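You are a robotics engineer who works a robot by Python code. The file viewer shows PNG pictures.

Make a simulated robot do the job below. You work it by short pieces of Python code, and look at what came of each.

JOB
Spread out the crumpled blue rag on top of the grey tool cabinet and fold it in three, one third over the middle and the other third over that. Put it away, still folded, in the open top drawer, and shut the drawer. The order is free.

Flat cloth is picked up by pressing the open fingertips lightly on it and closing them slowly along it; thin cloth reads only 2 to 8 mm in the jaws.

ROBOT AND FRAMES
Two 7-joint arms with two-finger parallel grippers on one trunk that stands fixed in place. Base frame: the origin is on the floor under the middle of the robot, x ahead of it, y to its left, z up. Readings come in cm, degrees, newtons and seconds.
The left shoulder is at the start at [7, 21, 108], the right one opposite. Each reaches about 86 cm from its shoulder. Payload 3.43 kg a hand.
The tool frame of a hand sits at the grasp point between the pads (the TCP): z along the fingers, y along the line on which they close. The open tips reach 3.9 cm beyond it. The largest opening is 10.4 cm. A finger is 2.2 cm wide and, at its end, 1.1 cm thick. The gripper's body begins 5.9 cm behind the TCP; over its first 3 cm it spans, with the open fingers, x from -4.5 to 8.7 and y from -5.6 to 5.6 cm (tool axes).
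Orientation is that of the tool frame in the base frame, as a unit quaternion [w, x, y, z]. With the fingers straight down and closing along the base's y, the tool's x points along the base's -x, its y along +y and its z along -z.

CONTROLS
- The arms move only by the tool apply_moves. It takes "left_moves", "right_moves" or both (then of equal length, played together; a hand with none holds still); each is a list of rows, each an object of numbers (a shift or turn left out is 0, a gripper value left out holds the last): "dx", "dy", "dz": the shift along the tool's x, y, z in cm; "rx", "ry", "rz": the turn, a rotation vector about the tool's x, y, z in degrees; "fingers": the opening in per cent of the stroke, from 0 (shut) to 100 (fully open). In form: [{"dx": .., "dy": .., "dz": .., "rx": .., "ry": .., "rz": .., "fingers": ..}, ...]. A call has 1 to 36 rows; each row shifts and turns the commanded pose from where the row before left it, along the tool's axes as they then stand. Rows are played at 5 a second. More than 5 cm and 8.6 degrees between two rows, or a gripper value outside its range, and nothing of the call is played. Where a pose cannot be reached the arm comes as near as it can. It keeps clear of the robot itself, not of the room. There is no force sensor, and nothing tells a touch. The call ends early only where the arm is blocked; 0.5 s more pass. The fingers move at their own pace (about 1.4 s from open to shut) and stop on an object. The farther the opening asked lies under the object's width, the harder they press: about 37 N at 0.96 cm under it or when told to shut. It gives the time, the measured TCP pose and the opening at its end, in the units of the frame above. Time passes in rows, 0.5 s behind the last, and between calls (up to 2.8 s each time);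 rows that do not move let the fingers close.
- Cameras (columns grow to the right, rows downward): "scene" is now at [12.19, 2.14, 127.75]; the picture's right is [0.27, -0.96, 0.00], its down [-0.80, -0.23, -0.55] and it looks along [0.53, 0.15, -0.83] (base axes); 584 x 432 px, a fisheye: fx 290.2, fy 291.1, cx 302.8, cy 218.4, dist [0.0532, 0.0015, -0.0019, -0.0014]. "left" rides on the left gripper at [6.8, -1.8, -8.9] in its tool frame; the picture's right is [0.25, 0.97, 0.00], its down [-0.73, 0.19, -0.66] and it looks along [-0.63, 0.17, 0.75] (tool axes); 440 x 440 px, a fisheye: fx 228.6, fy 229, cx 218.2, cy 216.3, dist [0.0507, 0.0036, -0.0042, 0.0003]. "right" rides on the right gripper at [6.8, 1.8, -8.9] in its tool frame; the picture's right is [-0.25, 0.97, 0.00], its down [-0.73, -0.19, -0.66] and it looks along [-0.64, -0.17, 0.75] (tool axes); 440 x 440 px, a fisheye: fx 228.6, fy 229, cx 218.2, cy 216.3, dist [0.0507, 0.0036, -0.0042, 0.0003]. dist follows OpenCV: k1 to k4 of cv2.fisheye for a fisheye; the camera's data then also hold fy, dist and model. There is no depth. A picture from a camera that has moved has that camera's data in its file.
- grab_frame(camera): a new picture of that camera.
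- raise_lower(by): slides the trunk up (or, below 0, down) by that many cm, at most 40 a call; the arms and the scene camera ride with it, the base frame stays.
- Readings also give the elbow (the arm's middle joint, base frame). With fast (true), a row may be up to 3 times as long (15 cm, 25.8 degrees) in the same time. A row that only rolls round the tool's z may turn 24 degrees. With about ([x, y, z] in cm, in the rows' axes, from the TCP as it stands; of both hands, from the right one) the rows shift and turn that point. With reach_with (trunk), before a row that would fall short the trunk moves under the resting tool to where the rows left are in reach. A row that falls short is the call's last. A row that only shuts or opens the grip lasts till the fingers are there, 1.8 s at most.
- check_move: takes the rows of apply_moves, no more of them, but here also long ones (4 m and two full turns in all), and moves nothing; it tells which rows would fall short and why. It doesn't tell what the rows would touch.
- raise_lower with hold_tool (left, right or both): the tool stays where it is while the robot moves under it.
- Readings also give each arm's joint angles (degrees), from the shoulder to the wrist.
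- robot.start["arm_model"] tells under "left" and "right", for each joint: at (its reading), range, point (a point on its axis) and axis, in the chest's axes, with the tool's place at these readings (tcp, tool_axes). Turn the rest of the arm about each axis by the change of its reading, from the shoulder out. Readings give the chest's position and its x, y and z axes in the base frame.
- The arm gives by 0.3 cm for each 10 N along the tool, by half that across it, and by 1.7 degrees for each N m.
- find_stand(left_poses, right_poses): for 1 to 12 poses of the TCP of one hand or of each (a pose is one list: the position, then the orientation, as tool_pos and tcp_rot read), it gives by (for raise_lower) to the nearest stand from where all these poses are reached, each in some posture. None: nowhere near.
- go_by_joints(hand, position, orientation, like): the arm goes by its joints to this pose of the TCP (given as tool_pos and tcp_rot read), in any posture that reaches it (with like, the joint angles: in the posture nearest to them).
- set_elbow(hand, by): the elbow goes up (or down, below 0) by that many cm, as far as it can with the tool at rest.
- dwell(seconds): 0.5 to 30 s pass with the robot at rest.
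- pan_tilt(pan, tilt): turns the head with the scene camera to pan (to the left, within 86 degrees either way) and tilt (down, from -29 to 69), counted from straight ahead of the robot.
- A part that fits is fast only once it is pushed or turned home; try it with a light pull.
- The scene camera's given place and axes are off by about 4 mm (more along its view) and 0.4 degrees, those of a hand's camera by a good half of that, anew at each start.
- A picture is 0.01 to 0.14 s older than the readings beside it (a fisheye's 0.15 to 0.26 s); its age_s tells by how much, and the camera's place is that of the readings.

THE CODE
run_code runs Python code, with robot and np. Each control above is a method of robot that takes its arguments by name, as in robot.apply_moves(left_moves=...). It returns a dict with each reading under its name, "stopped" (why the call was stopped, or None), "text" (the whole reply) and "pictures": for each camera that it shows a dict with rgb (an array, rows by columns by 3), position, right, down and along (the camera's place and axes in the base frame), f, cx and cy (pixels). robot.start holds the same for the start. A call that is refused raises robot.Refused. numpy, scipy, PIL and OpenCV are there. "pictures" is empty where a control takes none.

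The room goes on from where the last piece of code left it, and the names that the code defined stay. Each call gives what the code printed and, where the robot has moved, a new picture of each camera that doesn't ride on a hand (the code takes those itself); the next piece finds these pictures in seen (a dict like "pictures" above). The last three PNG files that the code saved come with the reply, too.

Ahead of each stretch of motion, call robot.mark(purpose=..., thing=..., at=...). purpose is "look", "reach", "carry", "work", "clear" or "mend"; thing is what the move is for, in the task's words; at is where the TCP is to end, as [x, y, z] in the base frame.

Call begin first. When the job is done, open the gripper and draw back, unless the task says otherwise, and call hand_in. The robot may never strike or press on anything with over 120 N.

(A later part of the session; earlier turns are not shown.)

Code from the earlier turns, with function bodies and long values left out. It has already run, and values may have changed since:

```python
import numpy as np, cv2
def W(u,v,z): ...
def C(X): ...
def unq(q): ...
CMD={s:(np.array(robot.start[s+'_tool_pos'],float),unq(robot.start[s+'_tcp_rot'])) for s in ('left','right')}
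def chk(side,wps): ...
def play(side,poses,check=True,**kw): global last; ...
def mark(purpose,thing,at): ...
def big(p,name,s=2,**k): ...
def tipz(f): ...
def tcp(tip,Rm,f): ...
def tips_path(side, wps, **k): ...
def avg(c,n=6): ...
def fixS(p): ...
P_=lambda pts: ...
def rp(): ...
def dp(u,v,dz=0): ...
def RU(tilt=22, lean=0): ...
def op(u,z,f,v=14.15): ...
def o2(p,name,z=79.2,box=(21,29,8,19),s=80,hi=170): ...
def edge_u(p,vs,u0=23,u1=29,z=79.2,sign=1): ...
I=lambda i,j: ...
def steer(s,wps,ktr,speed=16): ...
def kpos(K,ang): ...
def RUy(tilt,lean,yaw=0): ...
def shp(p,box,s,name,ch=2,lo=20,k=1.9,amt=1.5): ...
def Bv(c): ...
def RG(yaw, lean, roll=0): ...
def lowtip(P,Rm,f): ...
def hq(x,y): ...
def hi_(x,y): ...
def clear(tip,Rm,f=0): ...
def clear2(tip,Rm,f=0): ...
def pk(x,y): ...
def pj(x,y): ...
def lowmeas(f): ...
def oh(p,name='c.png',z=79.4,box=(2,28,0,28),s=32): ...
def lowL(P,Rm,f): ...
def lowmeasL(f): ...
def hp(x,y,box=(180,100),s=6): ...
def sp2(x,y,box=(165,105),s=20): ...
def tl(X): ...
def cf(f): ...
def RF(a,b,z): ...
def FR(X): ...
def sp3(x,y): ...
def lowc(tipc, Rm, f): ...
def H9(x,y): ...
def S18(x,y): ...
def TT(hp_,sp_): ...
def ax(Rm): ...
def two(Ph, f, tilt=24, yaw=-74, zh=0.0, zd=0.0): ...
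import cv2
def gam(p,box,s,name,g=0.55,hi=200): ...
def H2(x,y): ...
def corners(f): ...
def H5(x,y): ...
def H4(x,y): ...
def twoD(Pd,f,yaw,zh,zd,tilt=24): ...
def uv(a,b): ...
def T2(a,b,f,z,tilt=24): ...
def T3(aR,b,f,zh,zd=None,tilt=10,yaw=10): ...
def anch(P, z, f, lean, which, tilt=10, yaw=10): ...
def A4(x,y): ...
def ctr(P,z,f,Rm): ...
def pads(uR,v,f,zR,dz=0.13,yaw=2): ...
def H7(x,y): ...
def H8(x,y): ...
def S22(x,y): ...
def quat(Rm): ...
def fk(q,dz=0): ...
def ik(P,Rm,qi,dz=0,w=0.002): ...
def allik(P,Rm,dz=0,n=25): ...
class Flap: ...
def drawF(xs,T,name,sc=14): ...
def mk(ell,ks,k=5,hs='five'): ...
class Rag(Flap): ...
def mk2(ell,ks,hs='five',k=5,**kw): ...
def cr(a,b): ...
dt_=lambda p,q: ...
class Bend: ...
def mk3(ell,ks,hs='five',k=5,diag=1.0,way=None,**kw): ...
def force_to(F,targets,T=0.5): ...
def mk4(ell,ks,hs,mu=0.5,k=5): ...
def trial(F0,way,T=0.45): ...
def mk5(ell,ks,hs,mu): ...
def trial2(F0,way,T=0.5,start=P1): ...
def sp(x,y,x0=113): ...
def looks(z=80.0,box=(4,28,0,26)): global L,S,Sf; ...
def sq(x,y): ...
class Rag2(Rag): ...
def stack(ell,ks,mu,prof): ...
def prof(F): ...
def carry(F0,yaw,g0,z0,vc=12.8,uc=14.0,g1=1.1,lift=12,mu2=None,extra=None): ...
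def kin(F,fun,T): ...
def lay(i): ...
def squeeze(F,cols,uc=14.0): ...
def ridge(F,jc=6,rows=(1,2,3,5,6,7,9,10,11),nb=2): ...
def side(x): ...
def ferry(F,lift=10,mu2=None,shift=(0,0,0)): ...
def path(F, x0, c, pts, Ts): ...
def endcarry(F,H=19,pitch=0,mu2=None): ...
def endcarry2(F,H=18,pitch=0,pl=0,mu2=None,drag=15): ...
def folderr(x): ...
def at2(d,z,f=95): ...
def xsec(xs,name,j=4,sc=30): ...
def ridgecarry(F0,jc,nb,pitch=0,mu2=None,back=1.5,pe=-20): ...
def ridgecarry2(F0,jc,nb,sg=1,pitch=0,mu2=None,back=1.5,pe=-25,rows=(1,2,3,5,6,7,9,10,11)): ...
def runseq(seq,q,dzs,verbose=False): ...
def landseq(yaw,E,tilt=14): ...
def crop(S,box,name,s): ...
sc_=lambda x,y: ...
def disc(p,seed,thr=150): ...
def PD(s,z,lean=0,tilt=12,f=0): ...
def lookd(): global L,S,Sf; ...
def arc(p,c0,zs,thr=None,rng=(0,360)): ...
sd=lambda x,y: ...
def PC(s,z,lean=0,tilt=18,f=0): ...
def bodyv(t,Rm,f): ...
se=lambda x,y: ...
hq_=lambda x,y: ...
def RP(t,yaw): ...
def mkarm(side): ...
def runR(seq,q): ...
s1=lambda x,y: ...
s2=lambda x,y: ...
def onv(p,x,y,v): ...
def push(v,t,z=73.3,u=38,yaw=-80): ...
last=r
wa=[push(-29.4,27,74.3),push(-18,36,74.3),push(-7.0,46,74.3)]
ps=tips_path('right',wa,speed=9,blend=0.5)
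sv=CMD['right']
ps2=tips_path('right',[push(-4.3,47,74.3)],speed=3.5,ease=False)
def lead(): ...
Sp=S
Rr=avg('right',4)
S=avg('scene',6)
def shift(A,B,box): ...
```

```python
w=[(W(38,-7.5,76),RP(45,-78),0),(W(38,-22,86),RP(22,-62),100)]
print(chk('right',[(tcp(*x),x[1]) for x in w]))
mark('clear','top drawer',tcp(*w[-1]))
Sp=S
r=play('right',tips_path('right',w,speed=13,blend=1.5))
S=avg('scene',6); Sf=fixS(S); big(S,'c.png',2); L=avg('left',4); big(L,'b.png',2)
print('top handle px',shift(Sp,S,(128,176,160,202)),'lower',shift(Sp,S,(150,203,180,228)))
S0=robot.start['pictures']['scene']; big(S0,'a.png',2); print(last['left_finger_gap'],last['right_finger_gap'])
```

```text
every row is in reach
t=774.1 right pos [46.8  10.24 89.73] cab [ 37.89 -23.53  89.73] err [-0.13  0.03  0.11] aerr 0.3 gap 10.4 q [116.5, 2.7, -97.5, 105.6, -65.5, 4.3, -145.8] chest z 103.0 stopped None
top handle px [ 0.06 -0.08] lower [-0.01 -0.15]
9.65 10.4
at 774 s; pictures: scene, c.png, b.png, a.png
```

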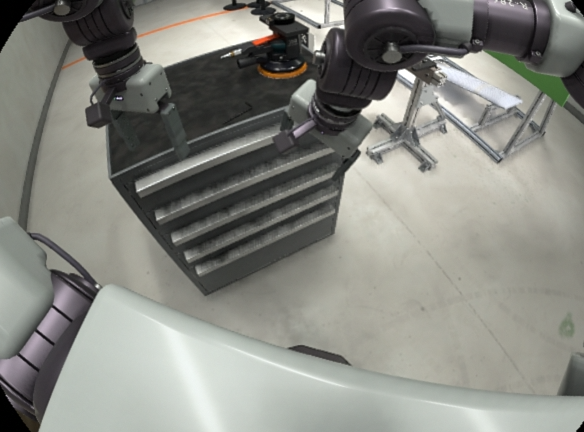

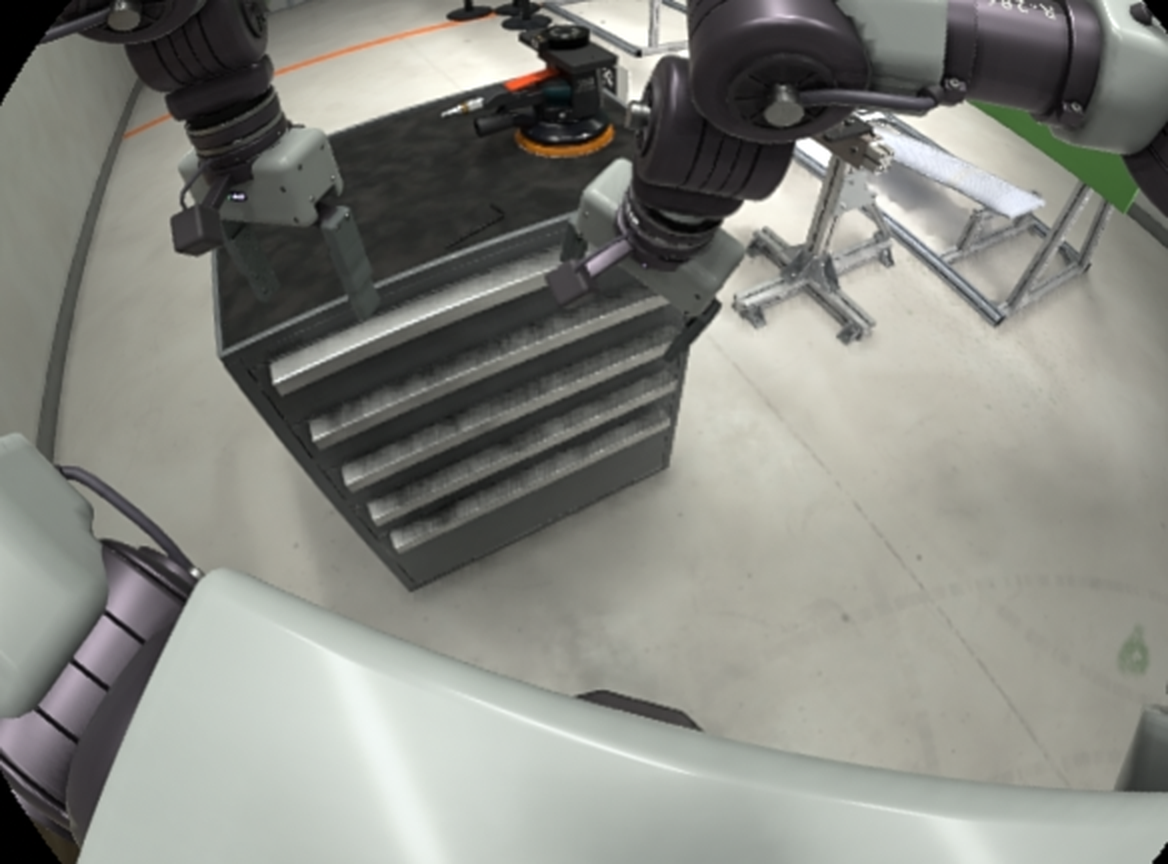

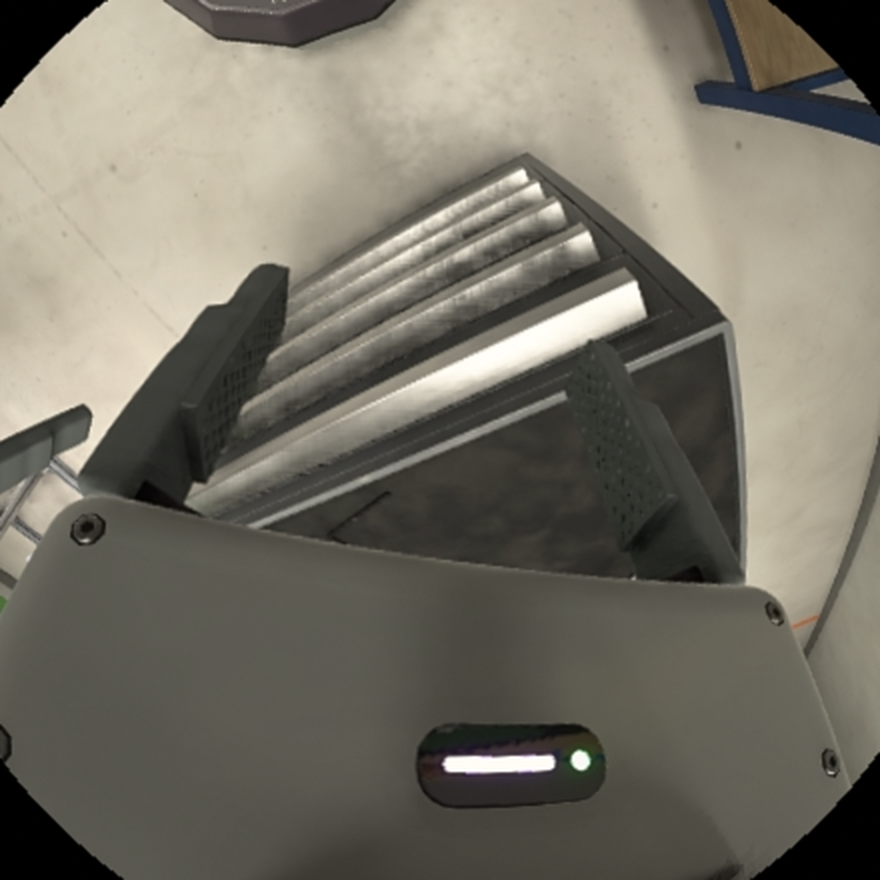

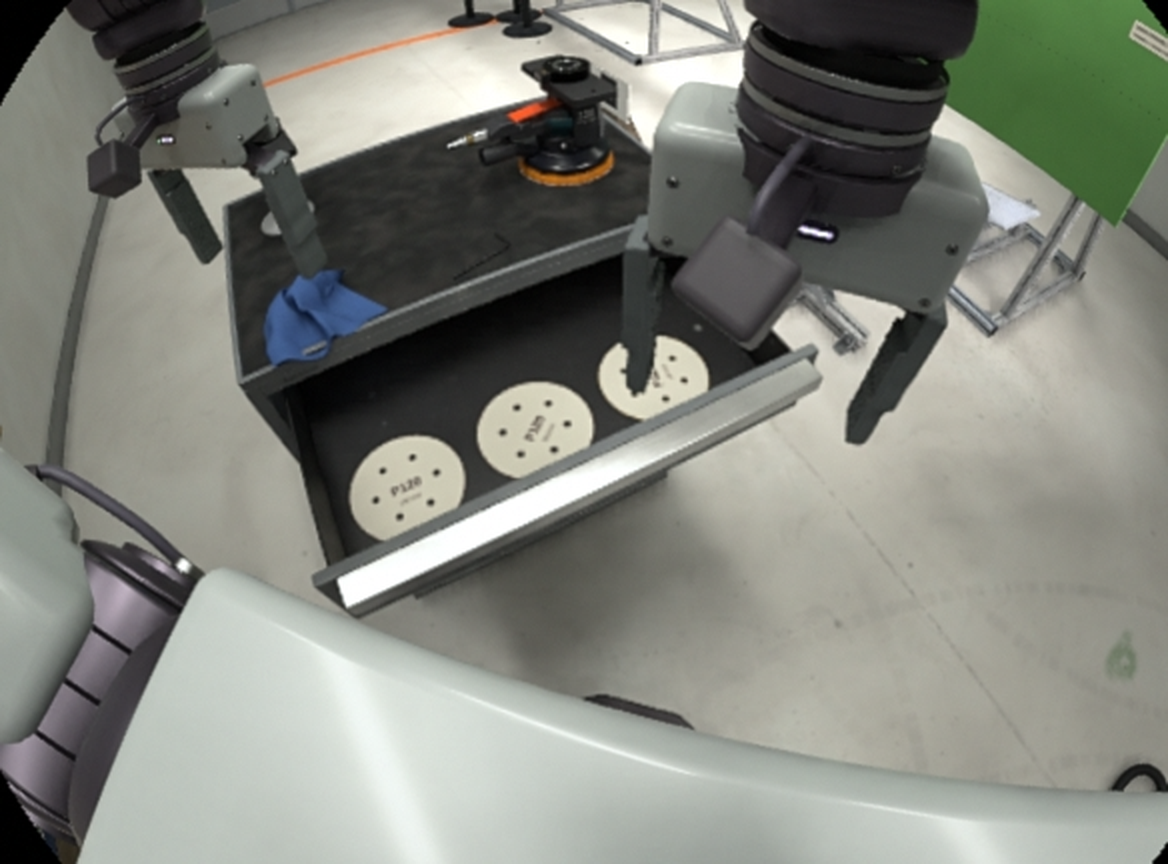

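Request:
hand_in()

```text
Handed in.
```

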